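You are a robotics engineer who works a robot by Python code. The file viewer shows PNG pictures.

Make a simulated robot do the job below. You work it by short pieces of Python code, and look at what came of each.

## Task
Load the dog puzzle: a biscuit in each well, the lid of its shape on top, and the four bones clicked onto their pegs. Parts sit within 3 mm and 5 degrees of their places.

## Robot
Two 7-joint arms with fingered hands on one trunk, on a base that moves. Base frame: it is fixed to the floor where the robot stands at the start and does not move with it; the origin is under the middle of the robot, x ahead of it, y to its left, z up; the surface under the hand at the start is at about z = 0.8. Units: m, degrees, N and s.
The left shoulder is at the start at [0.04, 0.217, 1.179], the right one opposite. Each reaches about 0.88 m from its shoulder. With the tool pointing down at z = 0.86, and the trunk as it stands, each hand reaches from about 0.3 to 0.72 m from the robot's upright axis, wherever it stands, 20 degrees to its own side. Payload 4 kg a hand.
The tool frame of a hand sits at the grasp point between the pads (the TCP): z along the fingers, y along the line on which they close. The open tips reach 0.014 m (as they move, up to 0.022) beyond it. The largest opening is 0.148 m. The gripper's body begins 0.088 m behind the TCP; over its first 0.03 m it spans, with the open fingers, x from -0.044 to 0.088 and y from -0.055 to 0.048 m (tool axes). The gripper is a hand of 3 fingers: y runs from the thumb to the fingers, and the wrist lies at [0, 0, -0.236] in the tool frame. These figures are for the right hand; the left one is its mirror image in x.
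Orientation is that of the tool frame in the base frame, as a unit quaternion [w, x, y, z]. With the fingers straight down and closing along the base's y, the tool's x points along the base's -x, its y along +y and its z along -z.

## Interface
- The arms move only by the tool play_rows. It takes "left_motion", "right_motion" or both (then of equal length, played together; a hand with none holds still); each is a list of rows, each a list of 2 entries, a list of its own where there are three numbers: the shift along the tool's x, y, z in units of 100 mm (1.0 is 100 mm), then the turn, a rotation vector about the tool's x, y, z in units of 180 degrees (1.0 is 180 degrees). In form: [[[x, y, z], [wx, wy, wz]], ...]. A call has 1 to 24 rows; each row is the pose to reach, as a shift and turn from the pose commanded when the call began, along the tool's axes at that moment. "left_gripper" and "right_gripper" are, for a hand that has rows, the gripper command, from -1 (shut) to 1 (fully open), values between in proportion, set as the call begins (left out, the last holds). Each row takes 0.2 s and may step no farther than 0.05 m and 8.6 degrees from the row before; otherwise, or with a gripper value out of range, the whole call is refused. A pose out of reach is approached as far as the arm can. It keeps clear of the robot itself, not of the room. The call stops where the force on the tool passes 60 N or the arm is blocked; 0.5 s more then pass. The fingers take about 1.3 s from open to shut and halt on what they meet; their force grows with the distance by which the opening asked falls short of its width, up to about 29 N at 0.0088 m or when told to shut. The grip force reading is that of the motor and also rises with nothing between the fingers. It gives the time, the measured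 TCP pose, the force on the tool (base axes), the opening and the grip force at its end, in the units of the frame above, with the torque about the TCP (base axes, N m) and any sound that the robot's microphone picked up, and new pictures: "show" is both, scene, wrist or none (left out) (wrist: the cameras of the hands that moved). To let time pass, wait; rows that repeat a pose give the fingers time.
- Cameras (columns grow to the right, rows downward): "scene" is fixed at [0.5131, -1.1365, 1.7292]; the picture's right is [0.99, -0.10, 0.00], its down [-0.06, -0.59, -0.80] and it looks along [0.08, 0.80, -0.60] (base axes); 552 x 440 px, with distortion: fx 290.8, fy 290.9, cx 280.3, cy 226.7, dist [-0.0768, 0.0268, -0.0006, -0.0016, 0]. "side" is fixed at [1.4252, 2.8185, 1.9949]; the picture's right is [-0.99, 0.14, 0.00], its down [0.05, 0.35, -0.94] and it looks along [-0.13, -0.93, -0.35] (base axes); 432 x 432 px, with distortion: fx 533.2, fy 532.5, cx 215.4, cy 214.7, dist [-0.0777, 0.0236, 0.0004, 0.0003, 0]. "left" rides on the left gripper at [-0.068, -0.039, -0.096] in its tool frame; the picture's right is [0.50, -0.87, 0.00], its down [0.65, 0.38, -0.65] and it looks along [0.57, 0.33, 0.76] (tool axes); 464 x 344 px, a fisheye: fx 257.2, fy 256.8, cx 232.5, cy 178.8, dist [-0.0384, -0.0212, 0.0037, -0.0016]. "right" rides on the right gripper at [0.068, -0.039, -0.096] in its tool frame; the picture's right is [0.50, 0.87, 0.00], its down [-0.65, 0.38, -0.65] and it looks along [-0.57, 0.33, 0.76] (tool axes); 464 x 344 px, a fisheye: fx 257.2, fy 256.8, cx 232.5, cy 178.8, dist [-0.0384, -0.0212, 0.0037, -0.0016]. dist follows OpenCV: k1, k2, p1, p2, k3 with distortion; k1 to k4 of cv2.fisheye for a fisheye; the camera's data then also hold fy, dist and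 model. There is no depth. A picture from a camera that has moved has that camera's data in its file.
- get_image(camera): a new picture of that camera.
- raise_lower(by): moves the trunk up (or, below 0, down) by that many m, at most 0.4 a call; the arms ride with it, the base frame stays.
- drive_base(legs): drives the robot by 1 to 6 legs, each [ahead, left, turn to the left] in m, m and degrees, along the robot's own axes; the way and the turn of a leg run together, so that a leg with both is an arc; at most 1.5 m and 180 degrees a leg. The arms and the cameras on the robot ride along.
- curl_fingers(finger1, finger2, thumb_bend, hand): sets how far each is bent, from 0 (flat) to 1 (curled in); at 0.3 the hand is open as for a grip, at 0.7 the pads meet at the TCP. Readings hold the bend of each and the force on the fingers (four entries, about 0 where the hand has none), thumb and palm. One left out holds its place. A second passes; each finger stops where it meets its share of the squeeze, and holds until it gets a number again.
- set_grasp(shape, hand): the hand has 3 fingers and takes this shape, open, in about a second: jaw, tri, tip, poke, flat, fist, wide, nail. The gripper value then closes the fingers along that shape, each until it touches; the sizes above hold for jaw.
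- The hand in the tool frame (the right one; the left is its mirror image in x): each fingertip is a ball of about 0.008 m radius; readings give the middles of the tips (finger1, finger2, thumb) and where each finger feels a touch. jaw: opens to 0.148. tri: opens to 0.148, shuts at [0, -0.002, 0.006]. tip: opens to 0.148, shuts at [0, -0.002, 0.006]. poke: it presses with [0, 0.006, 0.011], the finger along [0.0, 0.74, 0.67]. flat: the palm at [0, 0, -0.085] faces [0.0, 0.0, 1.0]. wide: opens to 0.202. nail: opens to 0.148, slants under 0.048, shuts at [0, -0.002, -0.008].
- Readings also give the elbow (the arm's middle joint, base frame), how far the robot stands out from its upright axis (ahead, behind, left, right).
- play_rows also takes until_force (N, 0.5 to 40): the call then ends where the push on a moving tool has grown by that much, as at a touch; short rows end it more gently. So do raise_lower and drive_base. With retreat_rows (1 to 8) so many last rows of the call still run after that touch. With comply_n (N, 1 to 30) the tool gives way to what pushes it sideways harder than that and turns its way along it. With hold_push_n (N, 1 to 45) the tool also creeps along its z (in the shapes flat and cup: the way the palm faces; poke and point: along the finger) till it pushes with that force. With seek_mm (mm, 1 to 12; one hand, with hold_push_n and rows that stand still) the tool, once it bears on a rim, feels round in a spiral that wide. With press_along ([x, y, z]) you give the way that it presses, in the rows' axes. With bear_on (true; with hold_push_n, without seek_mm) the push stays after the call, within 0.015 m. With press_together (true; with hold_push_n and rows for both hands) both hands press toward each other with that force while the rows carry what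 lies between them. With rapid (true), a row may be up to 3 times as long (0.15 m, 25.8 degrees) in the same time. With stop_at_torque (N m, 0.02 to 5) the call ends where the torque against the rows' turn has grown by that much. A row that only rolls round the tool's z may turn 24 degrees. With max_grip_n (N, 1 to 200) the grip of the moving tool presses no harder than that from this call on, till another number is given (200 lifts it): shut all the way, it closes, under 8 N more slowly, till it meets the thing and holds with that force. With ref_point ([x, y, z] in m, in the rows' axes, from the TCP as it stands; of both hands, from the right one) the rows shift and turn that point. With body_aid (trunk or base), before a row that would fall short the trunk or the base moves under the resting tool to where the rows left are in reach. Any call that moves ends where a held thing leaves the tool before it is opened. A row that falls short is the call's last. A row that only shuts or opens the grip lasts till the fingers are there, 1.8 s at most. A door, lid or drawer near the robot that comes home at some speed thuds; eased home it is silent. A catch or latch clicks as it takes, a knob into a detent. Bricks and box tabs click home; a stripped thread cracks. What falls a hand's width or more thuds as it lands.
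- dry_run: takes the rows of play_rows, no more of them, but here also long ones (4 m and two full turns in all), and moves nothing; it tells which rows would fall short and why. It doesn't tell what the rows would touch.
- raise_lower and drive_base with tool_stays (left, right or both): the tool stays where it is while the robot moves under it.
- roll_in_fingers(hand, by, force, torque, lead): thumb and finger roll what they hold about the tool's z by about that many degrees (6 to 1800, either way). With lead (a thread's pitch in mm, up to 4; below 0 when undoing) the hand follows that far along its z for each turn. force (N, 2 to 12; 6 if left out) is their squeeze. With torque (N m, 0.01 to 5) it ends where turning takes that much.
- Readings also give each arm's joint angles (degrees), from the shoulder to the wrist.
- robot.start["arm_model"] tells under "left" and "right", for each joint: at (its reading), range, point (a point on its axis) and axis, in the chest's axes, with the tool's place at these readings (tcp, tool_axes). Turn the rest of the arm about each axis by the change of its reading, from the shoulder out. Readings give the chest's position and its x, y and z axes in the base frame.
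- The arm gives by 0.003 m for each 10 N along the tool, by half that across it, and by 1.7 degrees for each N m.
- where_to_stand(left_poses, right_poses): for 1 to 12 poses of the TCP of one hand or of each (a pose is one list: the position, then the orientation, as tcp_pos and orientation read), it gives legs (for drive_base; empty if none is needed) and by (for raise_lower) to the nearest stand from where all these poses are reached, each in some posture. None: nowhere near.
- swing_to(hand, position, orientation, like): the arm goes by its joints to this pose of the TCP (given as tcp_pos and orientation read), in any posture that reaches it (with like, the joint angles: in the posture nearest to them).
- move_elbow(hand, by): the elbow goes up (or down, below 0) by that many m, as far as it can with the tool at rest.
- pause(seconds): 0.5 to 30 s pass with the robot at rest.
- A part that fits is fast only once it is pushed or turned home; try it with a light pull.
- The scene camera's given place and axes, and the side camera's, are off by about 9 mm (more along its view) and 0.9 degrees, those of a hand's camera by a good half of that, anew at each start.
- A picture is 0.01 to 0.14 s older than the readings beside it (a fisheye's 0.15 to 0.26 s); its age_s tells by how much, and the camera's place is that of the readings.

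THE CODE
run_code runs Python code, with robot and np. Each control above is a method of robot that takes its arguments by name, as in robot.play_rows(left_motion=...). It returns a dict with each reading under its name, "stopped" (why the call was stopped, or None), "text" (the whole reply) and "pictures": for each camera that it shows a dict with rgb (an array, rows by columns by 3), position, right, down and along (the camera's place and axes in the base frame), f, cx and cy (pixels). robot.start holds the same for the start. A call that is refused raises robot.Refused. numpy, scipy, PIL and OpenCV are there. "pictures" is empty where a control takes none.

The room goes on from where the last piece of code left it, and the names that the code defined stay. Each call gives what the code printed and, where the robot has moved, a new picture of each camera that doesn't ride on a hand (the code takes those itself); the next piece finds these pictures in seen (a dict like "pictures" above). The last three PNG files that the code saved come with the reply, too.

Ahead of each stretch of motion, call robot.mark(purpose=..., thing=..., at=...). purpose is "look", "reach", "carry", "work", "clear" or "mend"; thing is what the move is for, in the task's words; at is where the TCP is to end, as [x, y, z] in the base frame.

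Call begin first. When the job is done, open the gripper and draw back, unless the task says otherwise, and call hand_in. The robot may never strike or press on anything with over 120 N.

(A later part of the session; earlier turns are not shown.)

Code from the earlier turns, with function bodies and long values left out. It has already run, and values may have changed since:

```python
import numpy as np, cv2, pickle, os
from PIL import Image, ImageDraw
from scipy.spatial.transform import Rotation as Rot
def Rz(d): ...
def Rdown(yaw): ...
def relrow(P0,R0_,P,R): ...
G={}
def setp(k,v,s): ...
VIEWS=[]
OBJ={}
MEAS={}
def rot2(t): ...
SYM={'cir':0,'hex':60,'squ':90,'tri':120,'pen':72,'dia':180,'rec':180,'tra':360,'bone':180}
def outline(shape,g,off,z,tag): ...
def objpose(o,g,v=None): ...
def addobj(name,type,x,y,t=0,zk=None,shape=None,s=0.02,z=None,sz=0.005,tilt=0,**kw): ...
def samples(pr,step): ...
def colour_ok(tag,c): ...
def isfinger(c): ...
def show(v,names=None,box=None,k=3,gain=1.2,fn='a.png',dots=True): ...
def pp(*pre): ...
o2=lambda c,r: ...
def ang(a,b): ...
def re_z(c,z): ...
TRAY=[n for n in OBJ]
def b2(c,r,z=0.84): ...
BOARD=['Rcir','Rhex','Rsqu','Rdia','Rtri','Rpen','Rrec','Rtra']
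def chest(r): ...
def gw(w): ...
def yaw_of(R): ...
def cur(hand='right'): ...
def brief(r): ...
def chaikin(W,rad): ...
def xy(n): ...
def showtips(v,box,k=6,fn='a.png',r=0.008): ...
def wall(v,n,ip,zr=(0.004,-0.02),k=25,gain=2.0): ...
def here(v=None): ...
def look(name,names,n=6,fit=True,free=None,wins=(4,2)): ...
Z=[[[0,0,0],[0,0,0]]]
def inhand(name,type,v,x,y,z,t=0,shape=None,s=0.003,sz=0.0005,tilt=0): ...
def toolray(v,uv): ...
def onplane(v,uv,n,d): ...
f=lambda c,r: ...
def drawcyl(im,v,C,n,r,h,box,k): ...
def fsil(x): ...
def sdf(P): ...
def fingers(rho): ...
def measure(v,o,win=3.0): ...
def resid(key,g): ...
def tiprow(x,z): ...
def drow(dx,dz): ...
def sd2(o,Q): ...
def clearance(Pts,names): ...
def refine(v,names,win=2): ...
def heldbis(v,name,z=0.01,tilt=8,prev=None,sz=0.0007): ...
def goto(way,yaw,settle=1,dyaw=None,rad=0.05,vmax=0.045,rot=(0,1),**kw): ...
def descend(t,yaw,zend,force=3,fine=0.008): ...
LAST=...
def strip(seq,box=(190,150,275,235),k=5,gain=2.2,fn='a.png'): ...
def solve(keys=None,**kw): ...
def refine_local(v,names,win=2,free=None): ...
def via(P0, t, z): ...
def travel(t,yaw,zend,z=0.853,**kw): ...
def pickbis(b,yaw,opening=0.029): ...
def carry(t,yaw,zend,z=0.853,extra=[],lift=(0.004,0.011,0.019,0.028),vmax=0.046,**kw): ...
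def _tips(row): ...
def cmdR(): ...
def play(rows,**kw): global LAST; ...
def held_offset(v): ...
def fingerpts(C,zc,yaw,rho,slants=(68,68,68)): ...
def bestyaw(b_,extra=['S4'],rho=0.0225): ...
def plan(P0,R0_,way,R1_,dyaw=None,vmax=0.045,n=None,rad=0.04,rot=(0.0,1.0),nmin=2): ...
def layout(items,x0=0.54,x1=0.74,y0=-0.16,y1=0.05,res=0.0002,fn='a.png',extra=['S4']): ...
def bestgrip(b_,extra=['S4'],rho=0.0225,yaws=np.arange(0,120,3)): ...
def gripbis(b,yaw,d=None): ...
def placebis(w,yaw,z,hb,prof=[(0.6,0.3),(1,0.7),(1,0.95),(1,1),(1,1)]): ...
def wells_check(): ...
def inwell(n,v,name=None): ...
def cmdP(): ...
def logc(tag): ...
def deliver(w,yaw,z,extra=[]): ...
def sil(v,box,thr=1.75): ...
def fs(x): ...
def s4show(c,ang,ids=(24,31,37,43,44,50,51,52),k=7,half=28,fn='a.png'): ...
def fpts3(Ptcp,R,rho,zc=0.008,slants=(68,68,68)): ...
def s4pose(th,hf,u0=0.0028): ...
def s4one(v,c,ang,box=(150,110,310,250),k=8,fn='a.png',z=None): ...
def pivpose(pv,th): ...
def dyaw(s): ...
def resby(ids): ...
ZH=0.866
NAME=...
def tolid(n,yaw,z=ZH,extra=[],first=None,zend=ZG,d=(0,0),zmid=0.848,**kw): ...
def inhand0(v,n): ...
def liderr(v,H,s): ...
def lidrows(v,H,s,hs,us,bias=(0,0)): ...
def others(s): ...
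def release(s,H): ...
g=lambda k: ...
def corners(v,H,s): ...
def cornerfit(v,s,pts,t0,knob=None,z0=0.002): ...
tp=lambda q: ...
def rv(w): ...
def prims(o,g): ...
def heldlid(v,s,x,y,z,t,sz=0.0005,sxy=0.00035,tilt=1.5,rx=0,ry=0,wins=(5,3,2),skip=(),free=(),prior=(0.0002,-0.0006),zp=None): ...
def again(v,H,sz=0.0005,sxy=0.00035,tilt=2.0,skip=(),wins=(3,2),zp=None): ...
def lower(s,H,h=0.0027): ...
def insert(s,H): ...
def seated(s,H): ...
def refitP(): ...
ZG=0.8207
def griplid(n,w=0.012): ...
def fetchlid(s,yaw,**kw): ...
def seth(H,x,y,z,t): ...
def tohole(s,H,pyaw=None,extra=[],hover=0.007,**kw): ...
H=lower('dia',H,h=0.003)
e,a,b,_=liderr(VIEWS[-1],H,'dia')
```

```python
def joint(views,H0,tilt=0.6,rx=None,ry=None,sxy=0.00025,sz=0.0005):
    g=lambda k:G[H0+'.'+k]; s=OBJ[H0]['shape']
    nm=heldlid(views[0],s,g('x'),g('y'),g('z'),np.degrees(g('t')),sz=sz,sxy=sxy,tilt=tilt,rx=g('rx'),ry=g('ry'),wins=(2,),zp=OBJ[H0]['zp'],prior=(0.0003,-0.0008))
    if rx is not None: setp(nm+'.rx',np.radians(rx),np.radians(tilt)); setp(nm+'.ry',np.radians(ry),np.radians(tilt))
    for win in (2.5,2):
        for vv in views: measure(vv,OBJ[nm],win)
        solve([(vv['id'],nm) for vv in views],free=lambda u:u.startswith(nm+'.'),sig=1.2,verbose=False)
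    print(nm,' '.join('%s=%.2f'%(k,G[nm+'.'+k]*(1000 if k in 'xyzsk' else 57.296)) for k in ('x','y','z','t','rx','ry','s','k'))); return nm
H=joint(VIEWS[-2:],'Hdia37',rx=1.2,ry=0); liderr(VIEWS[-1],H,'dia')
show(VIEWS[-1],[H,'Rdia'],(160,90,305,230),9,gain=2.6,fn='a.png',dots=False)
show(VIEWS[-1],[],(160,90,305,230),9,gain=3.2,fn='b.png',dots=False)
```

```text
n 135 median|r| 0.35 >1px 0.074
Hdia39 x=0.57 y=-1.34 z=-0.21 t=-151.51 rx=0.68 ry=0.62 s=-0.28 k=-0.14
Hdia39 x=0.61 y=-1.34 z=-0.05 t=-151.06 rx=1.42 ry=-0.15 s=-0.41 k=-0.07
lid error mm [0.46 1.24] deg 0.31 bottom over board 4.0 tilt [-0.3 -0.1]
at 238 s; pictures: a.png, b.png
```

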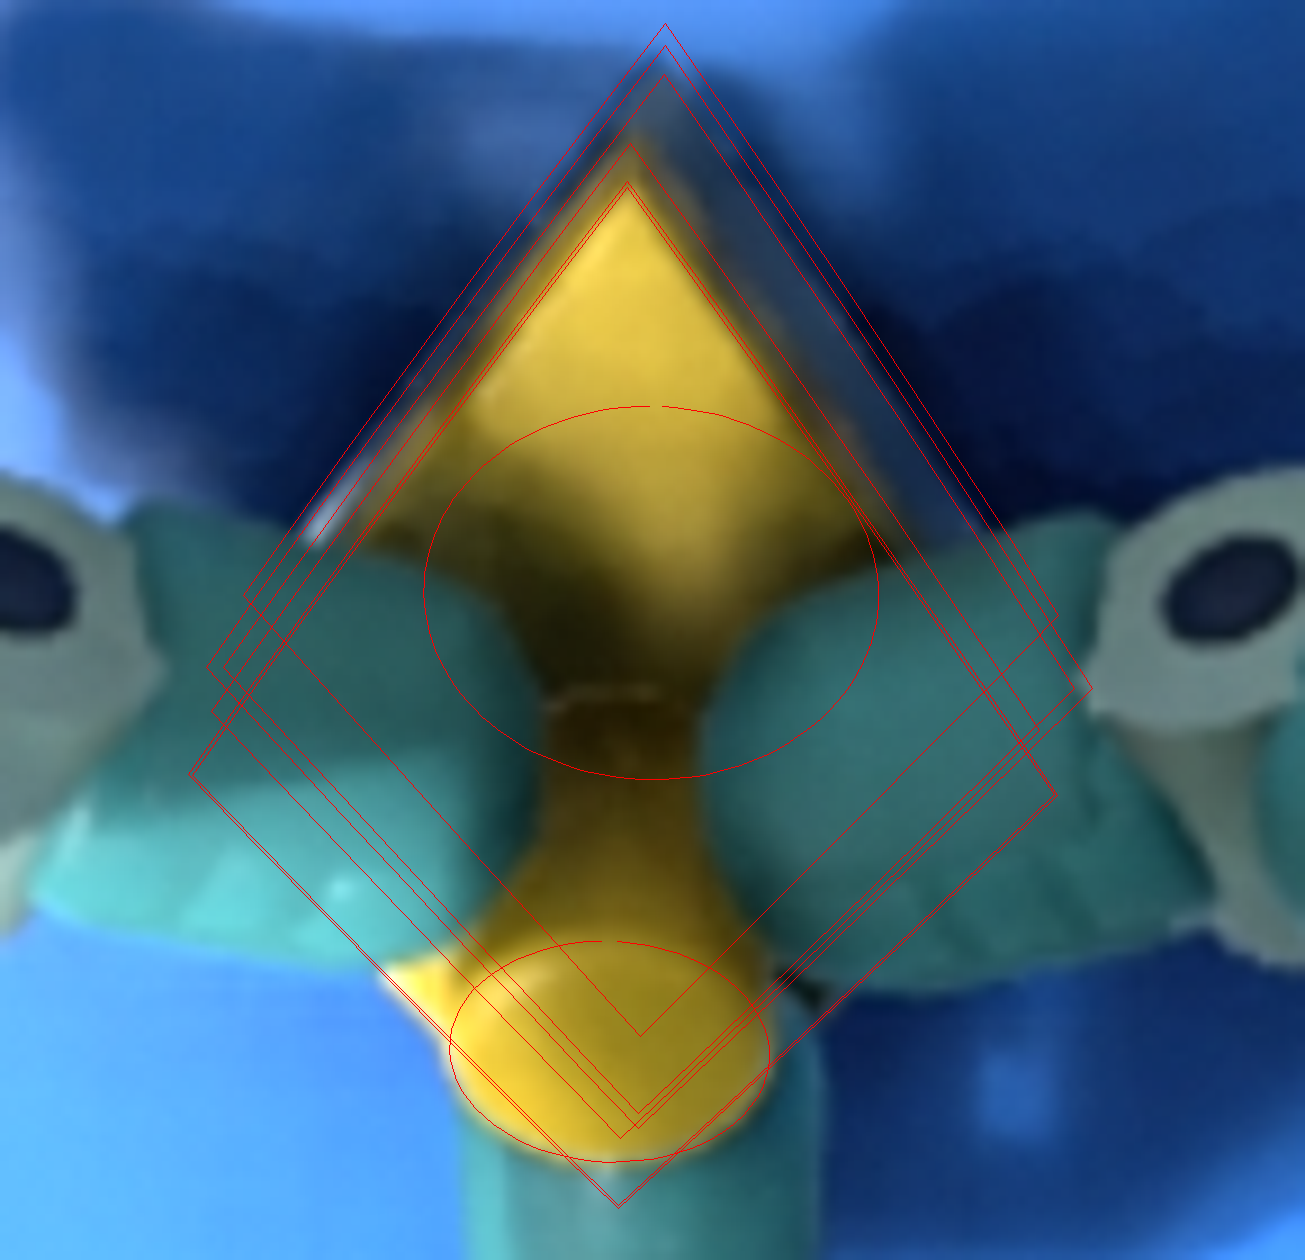

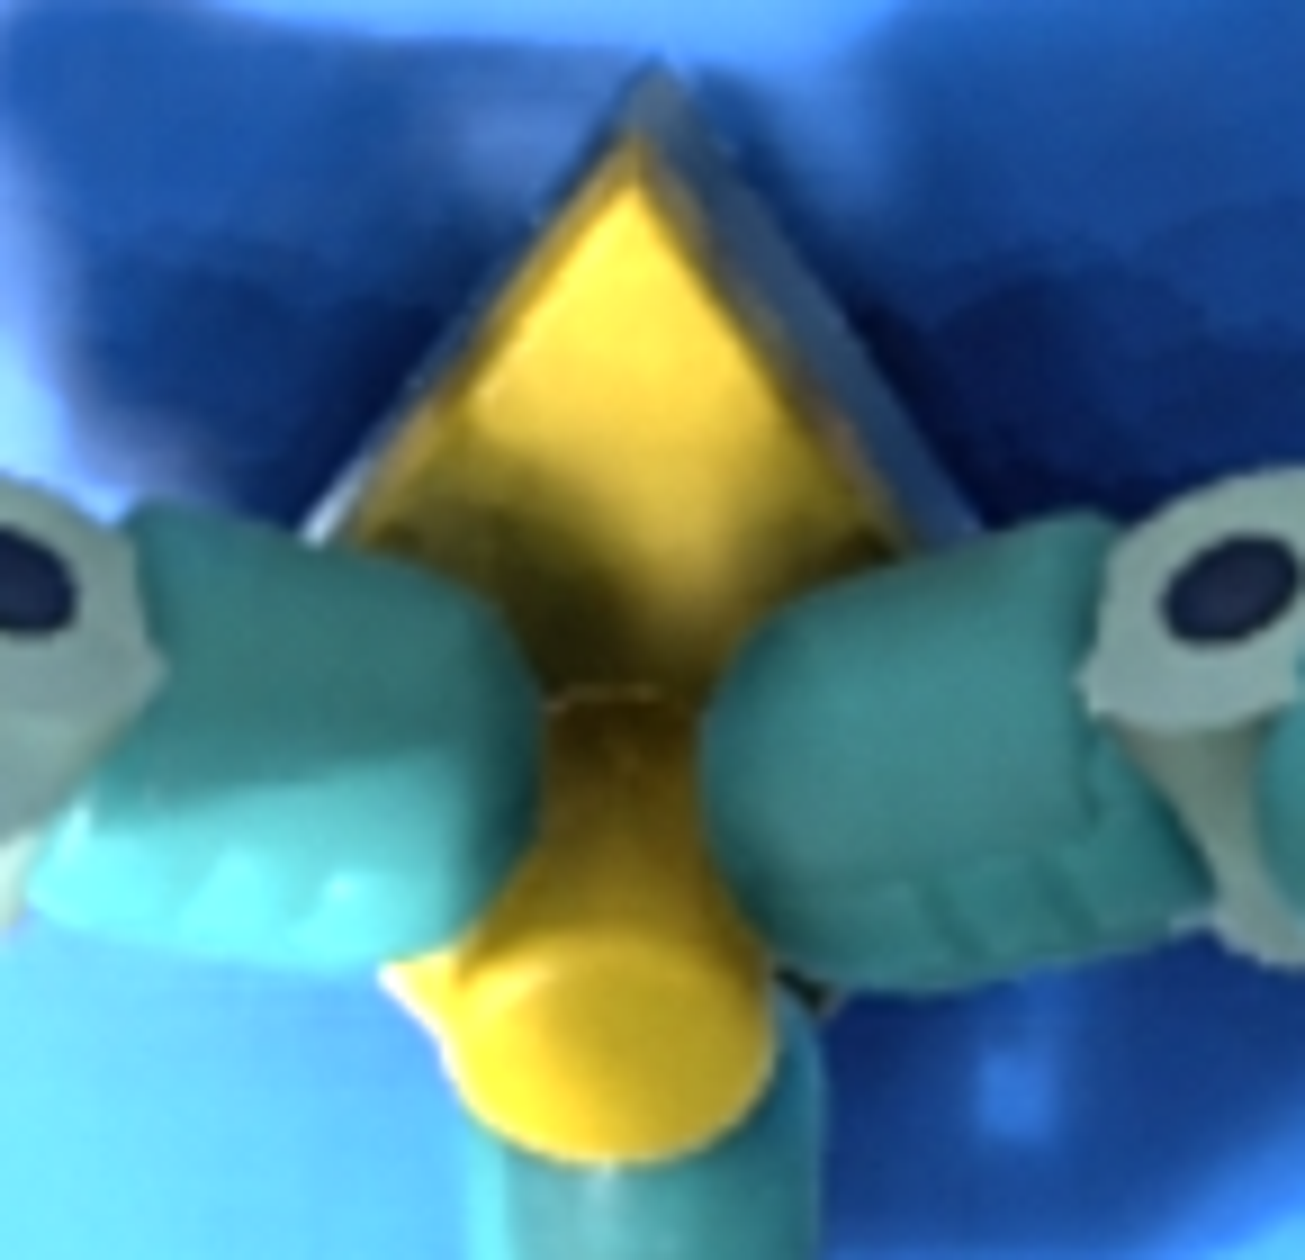

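```python
def insert(s,H):
    v=VIEWS[-1]; e,a,b,_=liderr(v,H,s); b=b[2]-G['z_board']
    pre=[b-(b-0.002)*0.3,0.0022] if np.linalg.norm(e)>0.0004 and b>0.0022 else ([b,b-0.0003] if np.linalg.norm(e)>0.0004 else [b-0.0007])
    hs=pre+[h for h in (0.0012,-0.0005,-0.003,-0.0052,-0.007,-0.008,-0.009) if h<pre[-1]-0.0004]
    r=play(lidrows(v,H,s,hs,[1]*len(hs)),until_force=5)
    return seated(s,H)
def seated(s,H):
    v=look(s+' lid in',others(s),wins=(4,2)); P,R=objpose(OBJ[H],G,v); top=P[2]-G['z_board']; print('lid top over board by the old in-hand pose',round(top*1000,1))
    H2=again(v,H,sz=0.0007,sxy=0.0005,tilt=2,skip=('lnear',),wins=(4,3,2)); e,a,b,R=liderr(v,H2,s)
    ok=top<0.0003 and b[2]-G['z_board']<-0.0050 and np.degrees(np.arccos(R[2,2]))<2.5
    if ok: v=release(s,H2); refitP(); show(v,['P'+s],(130,70,335,240),6,gain=2.2,fn='a.png')
    else: corners(v,H2,s) if s!='cir' else 0; show(v,[H2],(130,70,335,240),6,gain=2.4,fn='a.png')
    return ok,H2
ok,H2=insert('dia',H); print(ok)
```

```text
lid error mm [0.46 1.24] deg 0.31 bottom over board 4.0 tilt [-0.3 -0.1]
lid error mm [0.46 1.24] deg 0.31 bottom over board 4.0 tilt [-0.3 -0.1]
stopped stopped in row 9 (right hand): the force on the tool changed by as much as was asked; the commanded pose now lies on the row's line, as far along as the tool got; time_s 240.2; tcp_pos [0.5686, -0.5066, 0.8272]; ft_force [-0.2, 0.3, 2.7]; moment [0.0, 0.04, 0.04]; width 0.0147; gripper_force 7.5; finger forces [5.7, 5.7, 0.1, 0.0, 6.5, 0.1]; fingertips [[0.0108, 0.0056, -0.0099], [-0.0118, 0.0064, -0.0101], [-0.0004, -0.0151, -0.0104]]; joint angles [77.5, 97.9, -101.7, 105.0, -116.2, 76.6, -45.0]; yaw 139.25 chest z 1.1798
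   > right_touch: [[0.0057, 0.0036, -0.0093], [-0.0079, 0.0023, -0.0087], [-0.0009, -0.0097, -0.0094]]
   > right joints allow a turn about the tool's z of: [220.0, -120.0]
   > stopped in row 9 (right hand): the force on the tool changed by as much as was asked; the commanded pose now lies on the row's line, as far along as the tool got
n 717 median|r| 0.195 >1px 0.036
lid top over board by the old in-hand pose -0.9
n 74 median|r| 0.095 >1px 0.0
Hdia40 x=1.29 y=-1.56 z=0.73 t=-151.44 rx=1.11 ry=-1.91 s=-0.62 k=0.05
lid error mm [-0.1   0.84] deg -0.48 bottom over board -6.1 tilt [1.2 1.1]
stopped None; time_s 241.8; tcp_pos [0.5707, -0.5071, 0.828]; ft_force [4.5, -1.1, 2.1]; moment [0.03, 0.18, -0.03]; width 0.0289; gripper_force 0.1; finger forces [0.0, 4.9, 0.0, 0.0, 0.0, 0.1]; fingertips [[0.0207, 0.0123, -0.0082], [-0.018, 0.0116, -0.0079], [0.0, -0.0218, -0.0084]]; joint angles [77.5, 97.8, -101.5, 105.0, -116.2, 76.7, -45.1]; yaw 139.25 chest z 1.1796
   > left_mean force: [0.0, -0.1, -0.15]
   > right_mean force: [1.62, -0.47, 1.9]
   > right_touch: [-, [-0.0418, 0.0243, -0.0101], -]
   > right joints allow a turn about the tool's z of: [220.0, -120.0]
n 718 median|r| 0.211 >1px 0.05
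Pdia offset mm [-1.1  0.5] deg -0.4 top over board -1.1
{'Pcir': ([-0.1, 0.4], np.float64(-0.0), np.float64(-0.5)), 'Ppen': ([0.6, 0.2], np.float64(0.0), np.float64(-0.1)), 'Ptri': ([0.6, 0.6], np.float64(-0.1), np.float64(-0.3)), 'Pdia': ([-0.6, 0.4], np.float64(-0.4), np.float64(-0.4))}
True
at 242 s; pictures: scene, side, a.png
```

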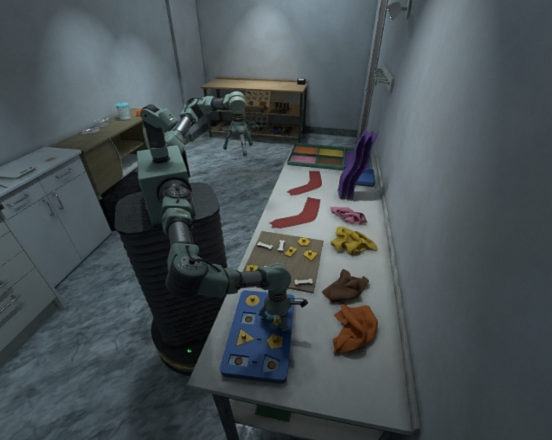

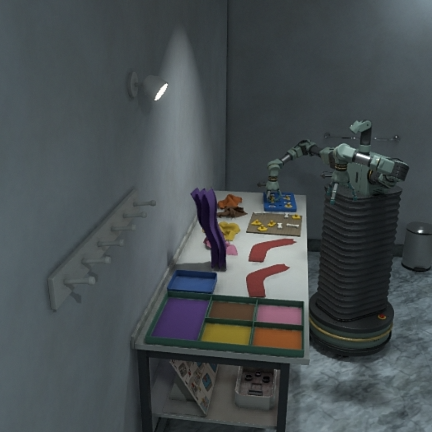

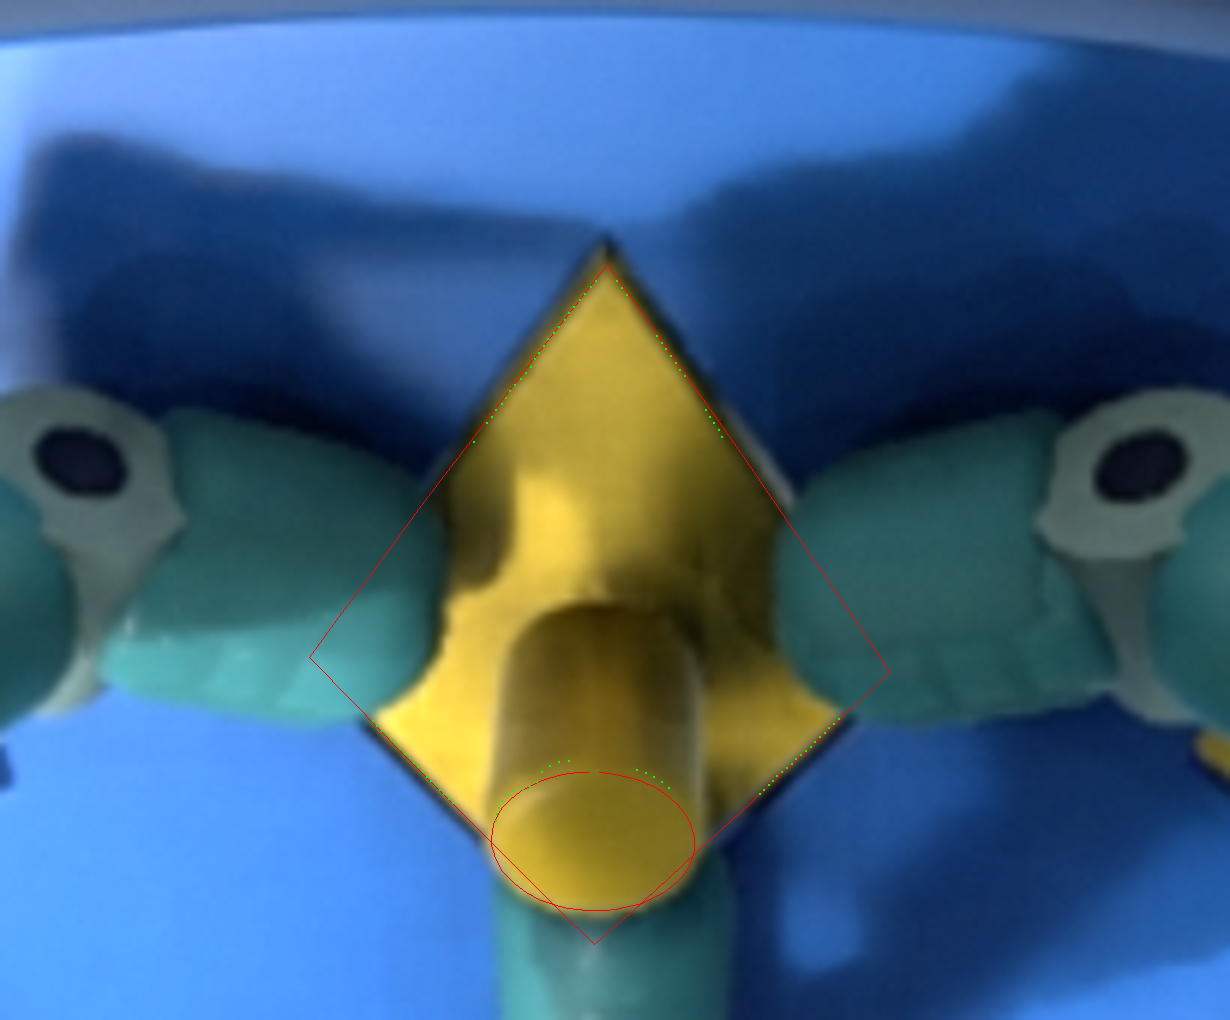

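```python
print(here()[0],LAST['right_tcp_pos'])
def release(s,H):
    P=here()[0]; robot.mark(purpose='clear',thing=NAME['L'+s],at=[float(x) for x in P])
    r=play(Z,right_gripper=gw(0.0235)); BOARD.remove('R'+s)
    v=look(s+' lid released',BOARD,wins=(4,2)); n='P'+s
    addobj(n,'lid',*xy('R'+s),np.degrees(G['R'+s+'.t']),None,shape=s,s=0.001,z=G['z_board'],sz=0.0006,tilt=0,skip=())
    for win in (3,2):
        if measure(v,OBJ[n],win): solve([(v['id'],n)],free=lambda u:u.startswith(n+'.'),verbose=False)
    print(n,'offset mm',((xy(n)-xy('R'+s))*1000).round(1),'deg',round(np.degrees(G[n+'.t']-G['R'+s+'.t']),1),'top over board',round((G[n+'.z']-G['z_board'])*1000,1))
    BOARD.append(n); return v
H=fetchlid('tra',150); print(H)
```

```text
[ 0.5700213  -0.50614485  0.82752578] [0.5707, -0.5071, 0.828]
ends [[-6.0, -12.0, 866.0], [-0.0, -0.0, 854.0], [0.0, 0.0, 848.0], [0.0, 0.0, 840.0], [0.0, 0.0, 830.0], [0.0, 0.0, 823.0], [0.0, 0.0, 821.0], [0.0, 0.0, 821.0]] starts [[0.0, 0.0, 833.0], [0.0, 0.0, 842.0], [0.0, 0.0, 848.0], [4.0, 8.0, 864.0], [18.0, 36.0, 866.0], [37.0, 75.0, 866.0]] 20
stopped None; time_s 247.0; tcp_pos [0.745, -0.1516, 0.8197]; ft_force [0.7, -0.1, -0.5]; moment [0.02, 0.02, 0.03]; width 0.0302; gripper_force 0.0; finger forces [0.0, 0.2, 0.0, 0.1, 0.0, 0.0]; fingertips [[0.0207, 0.0123, -0.0082], [-0.0197, 0.0108, -0.0081], [0.0, -0.0218, -0.0084]]; joint angles [78.6, 42.1, -93.2, 80.1, -124.4, 93.1, -31.1]; yaw 149.98 chest z 1.1794
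   > right joints allow a turn about the tool's z of: [220.0, -140.0]
n 882 median|r| 0.191 >1px 0.031
[ 0.74560084 -0.15051002  0.82036033] [ 0.74712185 -0.15078398] 141.3
correction mm [ 1.4 -0.9  0.3]
stopped None; time_s 248.3; tcp_pos [0.7464, -0.1518, 0.8207]; ft_force [-1.0, -0.2, -0.5]; moment [-0.01, 0.03, -0.03]; width 0.0141; gripper_force 11.1; finger forces [10.7, 10.0, 0.0, 0.1, 10.6, 0.0]; fingertips [[0.0108, 0.0061, -0.0085], [-0.0109, 0.006, -0.01], [0.0003, -0.014, -0.009]]; joint angles [78.7, 42.1, -93.2, 79.9, -124.4, 93.2, -31.4]; yaw 149.98 chest z 1.1794
   > left_mean force: [0.07, -0.18, -0.17]
   > right_mean force: [-0.2, -0.28, -0.26]
   > right_touch: [[0.0062, 0.0025, -0.0076], [-0.0064, 0.004, -0.0076], [0.0005, -0.0081, -0.0082]]
   > right joints allow a turn about the tool's z of: [220.0, -140.0]
n 721 median|r| 0.139 >1px 0.014
[ 0.7466257  -0.15231695  0.82044529]
n 111 median|r| 0.109 >1px 0.018
Htra41 x=-0.52 y=-0.78 z=-1.22 t=-7.05 rx=1.51 ry=1.58 s=2.01 k=0.09
Htra41
at 248 s; pictures: scene, side, b.png
```

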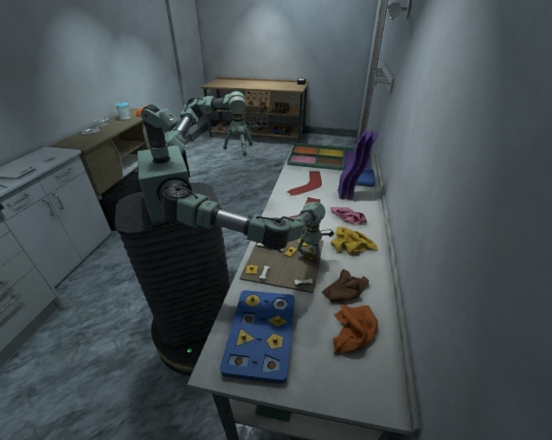

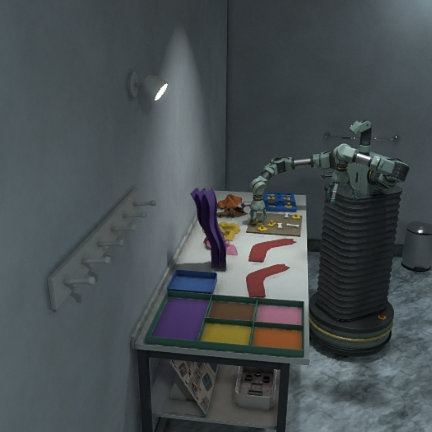

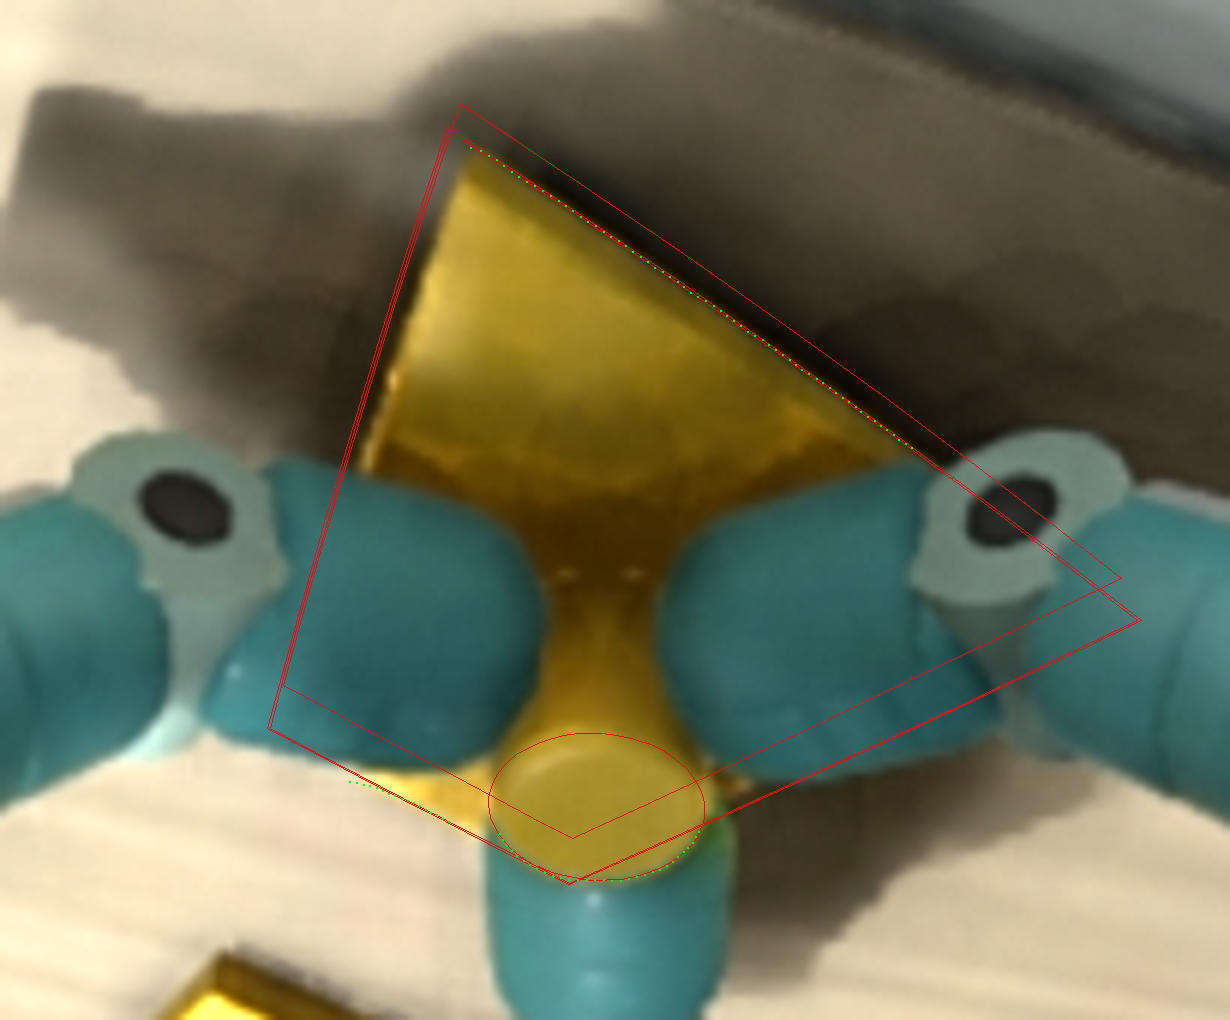

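```python
seth(H,0.0001,-0.0007,-0.001,-7.8)
def carry_turn(t,pyaw,zend,dy,z=ZH):
    P0,Rr=here(); lift=(0.004,0.011,0.019,0.028); P1=P0+[0,0,lift[-1]]
    way=[[P0[0],P0[1],z]]+via(P0,t,z)+[[t[0],t[1],z],[t[0],t[1],zend]]
    Ps=[P0+[0,0,d] for d in lift]+[P1+Rr@np.array(a)*0.1 for a,_ in plan(P1,Rr,way,Rr,rad=0.025,n=19)]
    st=np.array([0,2,5,7]+[8.3]*16+[7,5,2]); u=np.cumsum(st)/st.sum(); assert abs(dy)*st.max()/st.sum()<8.5
    rest=Rot.from_matrix((Rz(dy)@Rr).T@Rdown(pyaw)).as_rotvec()
    rows=[relrow(P0,Rr,P,Rz(dy*k)@Rr@rv(rest*k)) for P,k in zip(Ps,u)]; rows.append(rows[-1])
    tx=robot.dry_run(right_motion=rows)['text']; assert tx.startswith('every row is in reach'),tx
    return play(rows)
s='tra'; y0=yaw_of(here()[1]); pyaw=np.degrees(G['Rtra.t']-G[H+'.t']); print(y0,pyaw)
t=xy('Rtra')-rot2(np.radians(pyaw))@np.array([G[H+'.x'],G[H+'.y']])
robot.mark(purpose='carry',thing='trapezoid lid',at=[float(t[0]),float(t[1]),0.828])
r=carry_turn(t,pyaw,G['z_board']+0.013-G[H+'.z'],pyaw-y0)
v=look('tra lid hover',others(s),wins=(6,4,2),n=12); logc('hover'); print(here()[0])
H=again(v,H,tilt=1.0,wins=(4,3,2)); liderr(v,H,s)
show(v,[H,'R'+s],(130,70,335,240),6,gain=2.2,fn='a.png'); show(v,None,None,3,gain=1.3,fn='b.png')
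```

```text
150.08030889660256 -3.7500586955792885
stopped None; time_s 253.9; tcp_pos [0.5361, -0.6644, 0.8409]; ft_force [-0.2, 0.7, -1.1]; moment [0.0, -0.03, 0.0]; width 0.014; gripper_force 7.1; finger forces [4.7, 4.2, 0.1, 0.0, 4.9, 0.0]; fingertips [[0.0108, 0.0061, -0.0085], [-0.0119, 0.0059, -0.0081], [-0.0006, -0.0145, -0.008]]; joint angles [70.3, 103.1, -98.6, 79.8, -100.9, 75.3, 64.2]; yaw -3.55 chest z 1.1825
   > right_touch: [[0.0063, 0.0043, -0.0093], [-0.0073, 0.003, -0.0088], [0.0001, -0.0089, -0.0094]]
   > right joints allow a turn about the tool's z of: [110.0, -230.0]
n 702 median|r| 0.18 >1px 0.007
hover actual - commanded mm [-0.1  0.7 -2.5] reading - commanded [-0.   0.  -1.9]
[ 0.53602025 -0.66372734  0.84032042]
n 173 median|r| 0.304 >1px 0.052
Htra42 x=-0.02 y=-1.03 z=-1.47 t=-7.63 rx=1.26 ry=0.11 s=-0.03 k=-0.10
lid error mm [-0.44  0.38] deg 0.23 bottom over board 4.8 tilt [1.3 0.3]
at 254 s; pictures: scene, side, a.png, b.png
```

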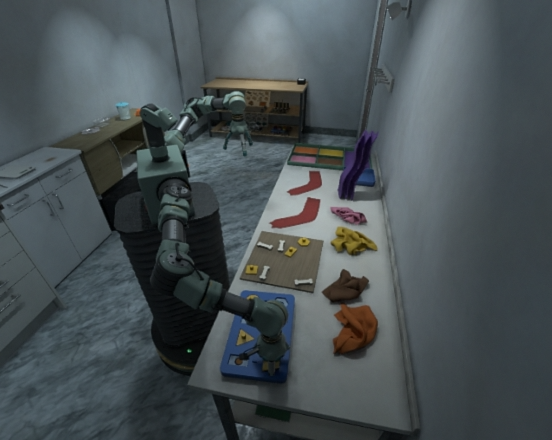

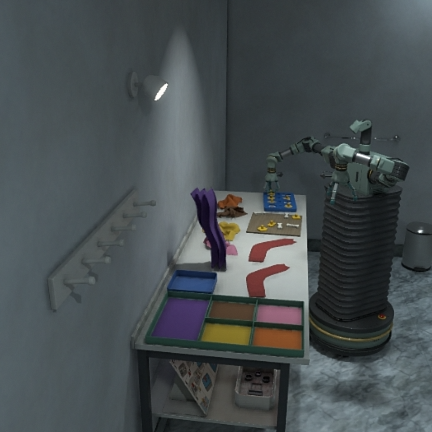

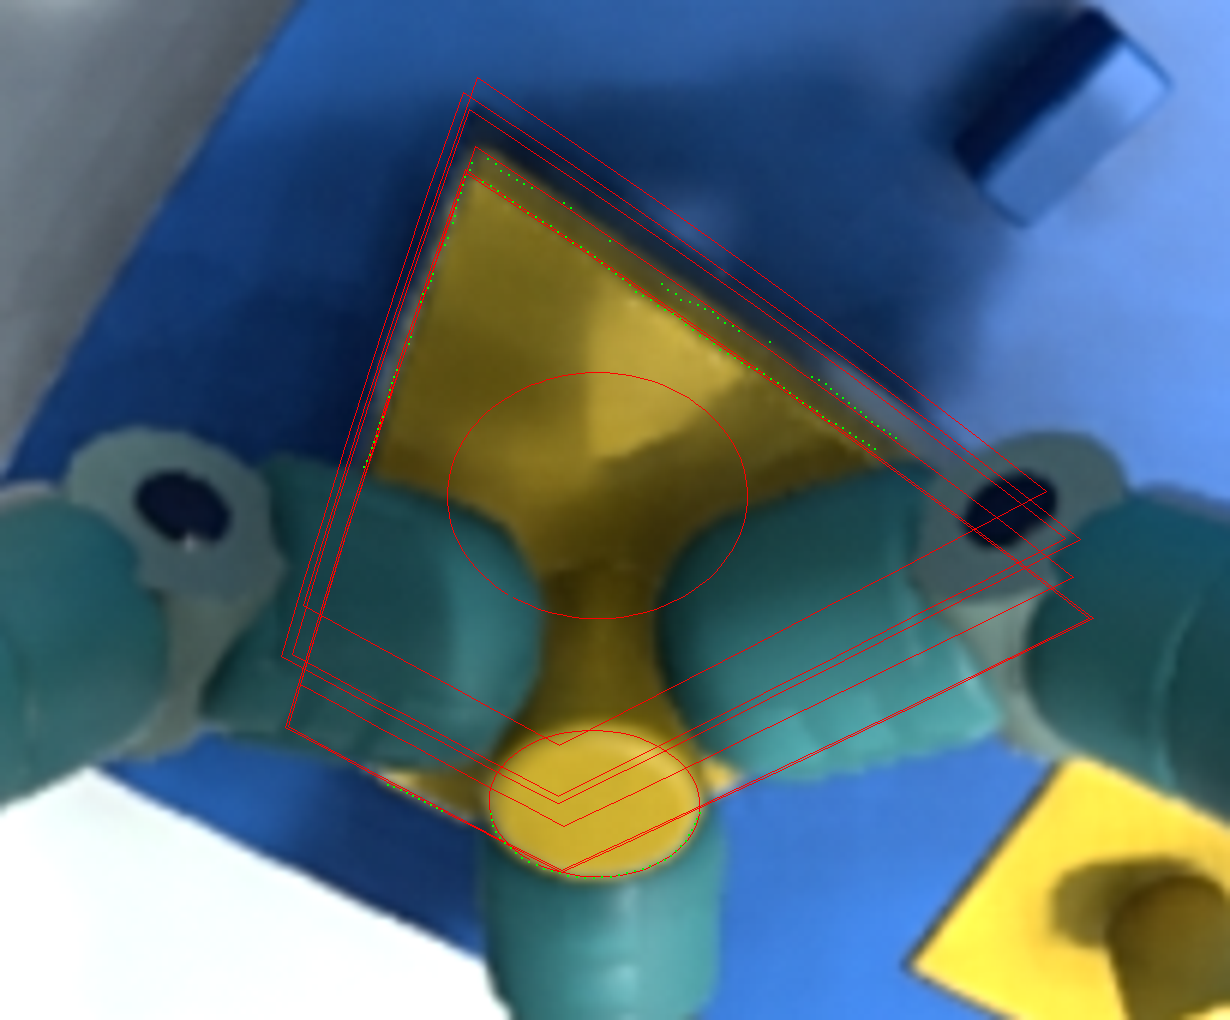

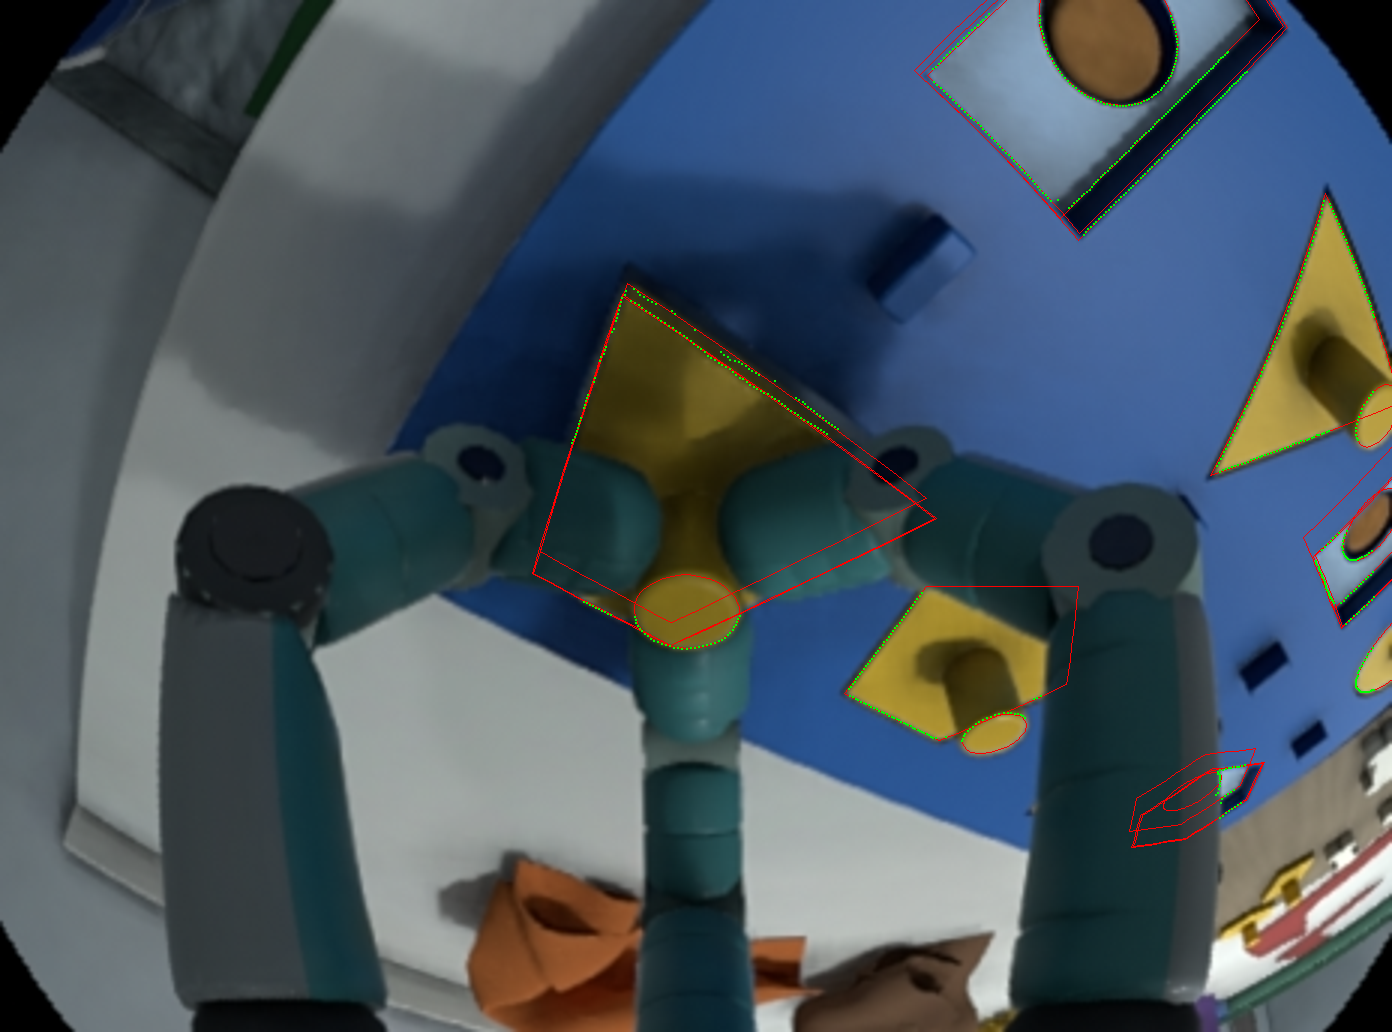

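```python
def finishlid(s,H,h=0.0025):
    v=VIEWS[-1]; b=objpose(OBJ[H],G,v)[0][2]-0.006-G['z_board']
    r=play(lidrows(v,H,s,[b*0.6+h*0.4,h,h],[0.8,1,1]))
    v2=look(s+' lid low',others(s),wins=(4,2),n=10); logc('low')
    H=joint([v,v2],H,tilt=0.8); e,a,b,_=liderr(v2,H,s)
    show(v2,[H,'R'+s],(130,70,335,240),6,gain=2.4,fn='b.png')
    if np.linalg.norm(e)<0.0016 and abs(a)<1.5: return insert(s,H)
    return False,H
ok,H2=finishlid('tra',H); print(ok)
```

```text
lid error mm [-0.44  0.38] deg 0.23 bottom over board 4.8 tilt [1.3 0.3]
stopped None; time_s 254.7; tcp_pos [0.5366, -0.6656, 0.8392]; ft_force [-1.1, -0.1, -0.2]; moment [0.02, -0.01, 0.02]; width 0.014; gripper_force 7.5; finger forces [4.7, 4.1, 0.0, 0.0, 4.9, 0.1]; fingertips [[0.0108, 0.0061, -0.0085], [-0.0119, 0.0059, -0.0081], [-0.0006, -0.0145, -0.008]]; joint angles [70.2, 102.9, -98.8, 79.5, -100.7, 75.1, 64.7]; yaw -4.01 chest z 1.1825
   > right_touch: [[0.0073, 0.0029, -0.0088], [-0.0068, 0.004, -0.0092], [0.0004, -0.0099, -0.0088]]
   > right joints allow a turn about the tool's z of: [110.0, -230.0]
n 690 median|r| 0.185 >1px 0.006
low actual - commanded mm [-0.   2.2 -1.2] reading - commanded [ 0.1 -0.5 -1.6]
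n 173 median|r| 0.296 >1px 0.052
Htra43 x=0.10 y=-0.98 z=-1.61 t=-7.71 rx=1.16 ry=0.19 s=0.02 k=-0.09
Htra43 x=0.14 y=-0.96 z=-1.65 t=-7.82 rx=1.03 ry=0.22 s=0.03 k=-0.09
lid error mm [0.11 1.25] deg -0.49 bottom over board 3.9 tilt [1.2 0.5]
lid error mm [0.11 1.25] deg -0.49 bottom over board 3.9 tilt [1.2 0.5]
lid error mm [0.11 1.25] deg -0.49 bottom over board 3.9 tilt [1.2 0.5]
stopped None; time_s 256.8; tcp_pos [0.537, -0.6662, 0.8297]; ft_force [0.0, 0.6, 3.3]; moment [-0.01, -0.01, -0.01]; width 0.0146; gripper_force 8.2; finger forces [6.9, 5.5, 0.1, 0.0, 5.9, 0.1]; fingertips [[0.0111, 0.0058, -0.0094], [-0.0119, 0.0059, -0.0081], [-0.0006, -0.0145, -0.008]]; joint angles [70.2, 102.2, -100.9, 78.6, -98.7, 72.1, 64.5]; yaw -3.44 chest z 1.1824
   > right_touch: [[0.0069, 0.0032, -0.009], [-0.0063, 0.004, -0.0084], [-0.0009, -0.0091, -0.0093]]
   > right joints allow a turn about the tool's z of: [110.0, -230.0]
n 611 median|r| 0.211 >1px 0.007
lid top over board by the old in-hand pose -1.2
n 97 median|r| 0.116 >1px 0.0
Htra44 x=0.41 y=-0.85 z=-1.31 t=-8.29 rx=0.31 ry=-0.34 s=-0.30 k=-0.12
lid error mm [ 0.59 -0.38] deg -0.52 bottom over board -6.8 tilt [ 0.4 -0.5]
stopped None; time_s 258.1; tcp_pos [0.5365, -0.6667, 0.8275]; ft_force [0.1, -0.1, -0.7]; moment [0.01, 0.03, 0.01]; width 0.0224; gripper_force 0.0; finger forces [0.0, 0.0, 0.0, 0.0, 0.0, 0.0]; fingertips [[0.0172, 0.0088, -0.0076], [-0.0168, 0.0086, -0.0084], [0.0002, -0.02, -0.0088]]; joint angles [70.2, 102.1, -101.1, 78.6, -98.5, 71.8, 64.6]; yaw -3.44 chest z 1.1817
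   > left_mean force: [0.0, -0.11, -0.17]
   > right_mean force: [-0.43, 0.42, 1.62]
   > right joints allow a turn about the tool's z of: [110.0, -230.0]
n 604 median|r| 0.197 >1px 0.013
Ptra offset mm [ 1.  -0.1] deg -0.6 top over board -1.4
{'Pcir': ([-0.1, 0.4], np.float64(0.0), np.float64(-0.5)), 'Ppen': ([0.6, 0.2], np.float64(0.0), np.float64(-0.1)), 'Ptri': ([0.4, 0.7], np.float64(-0.1), np.float64(-0.3)), 'Pdia': ([-0.6, 0.4], np.float64(-0.4), np.float64(-0.4)), 'Ptra': ([0.5, -0.3], np.float64(-0.5), np.float64(-0.6))}
True
at 258 s; pictures: scene, side, b.png, a.png
```

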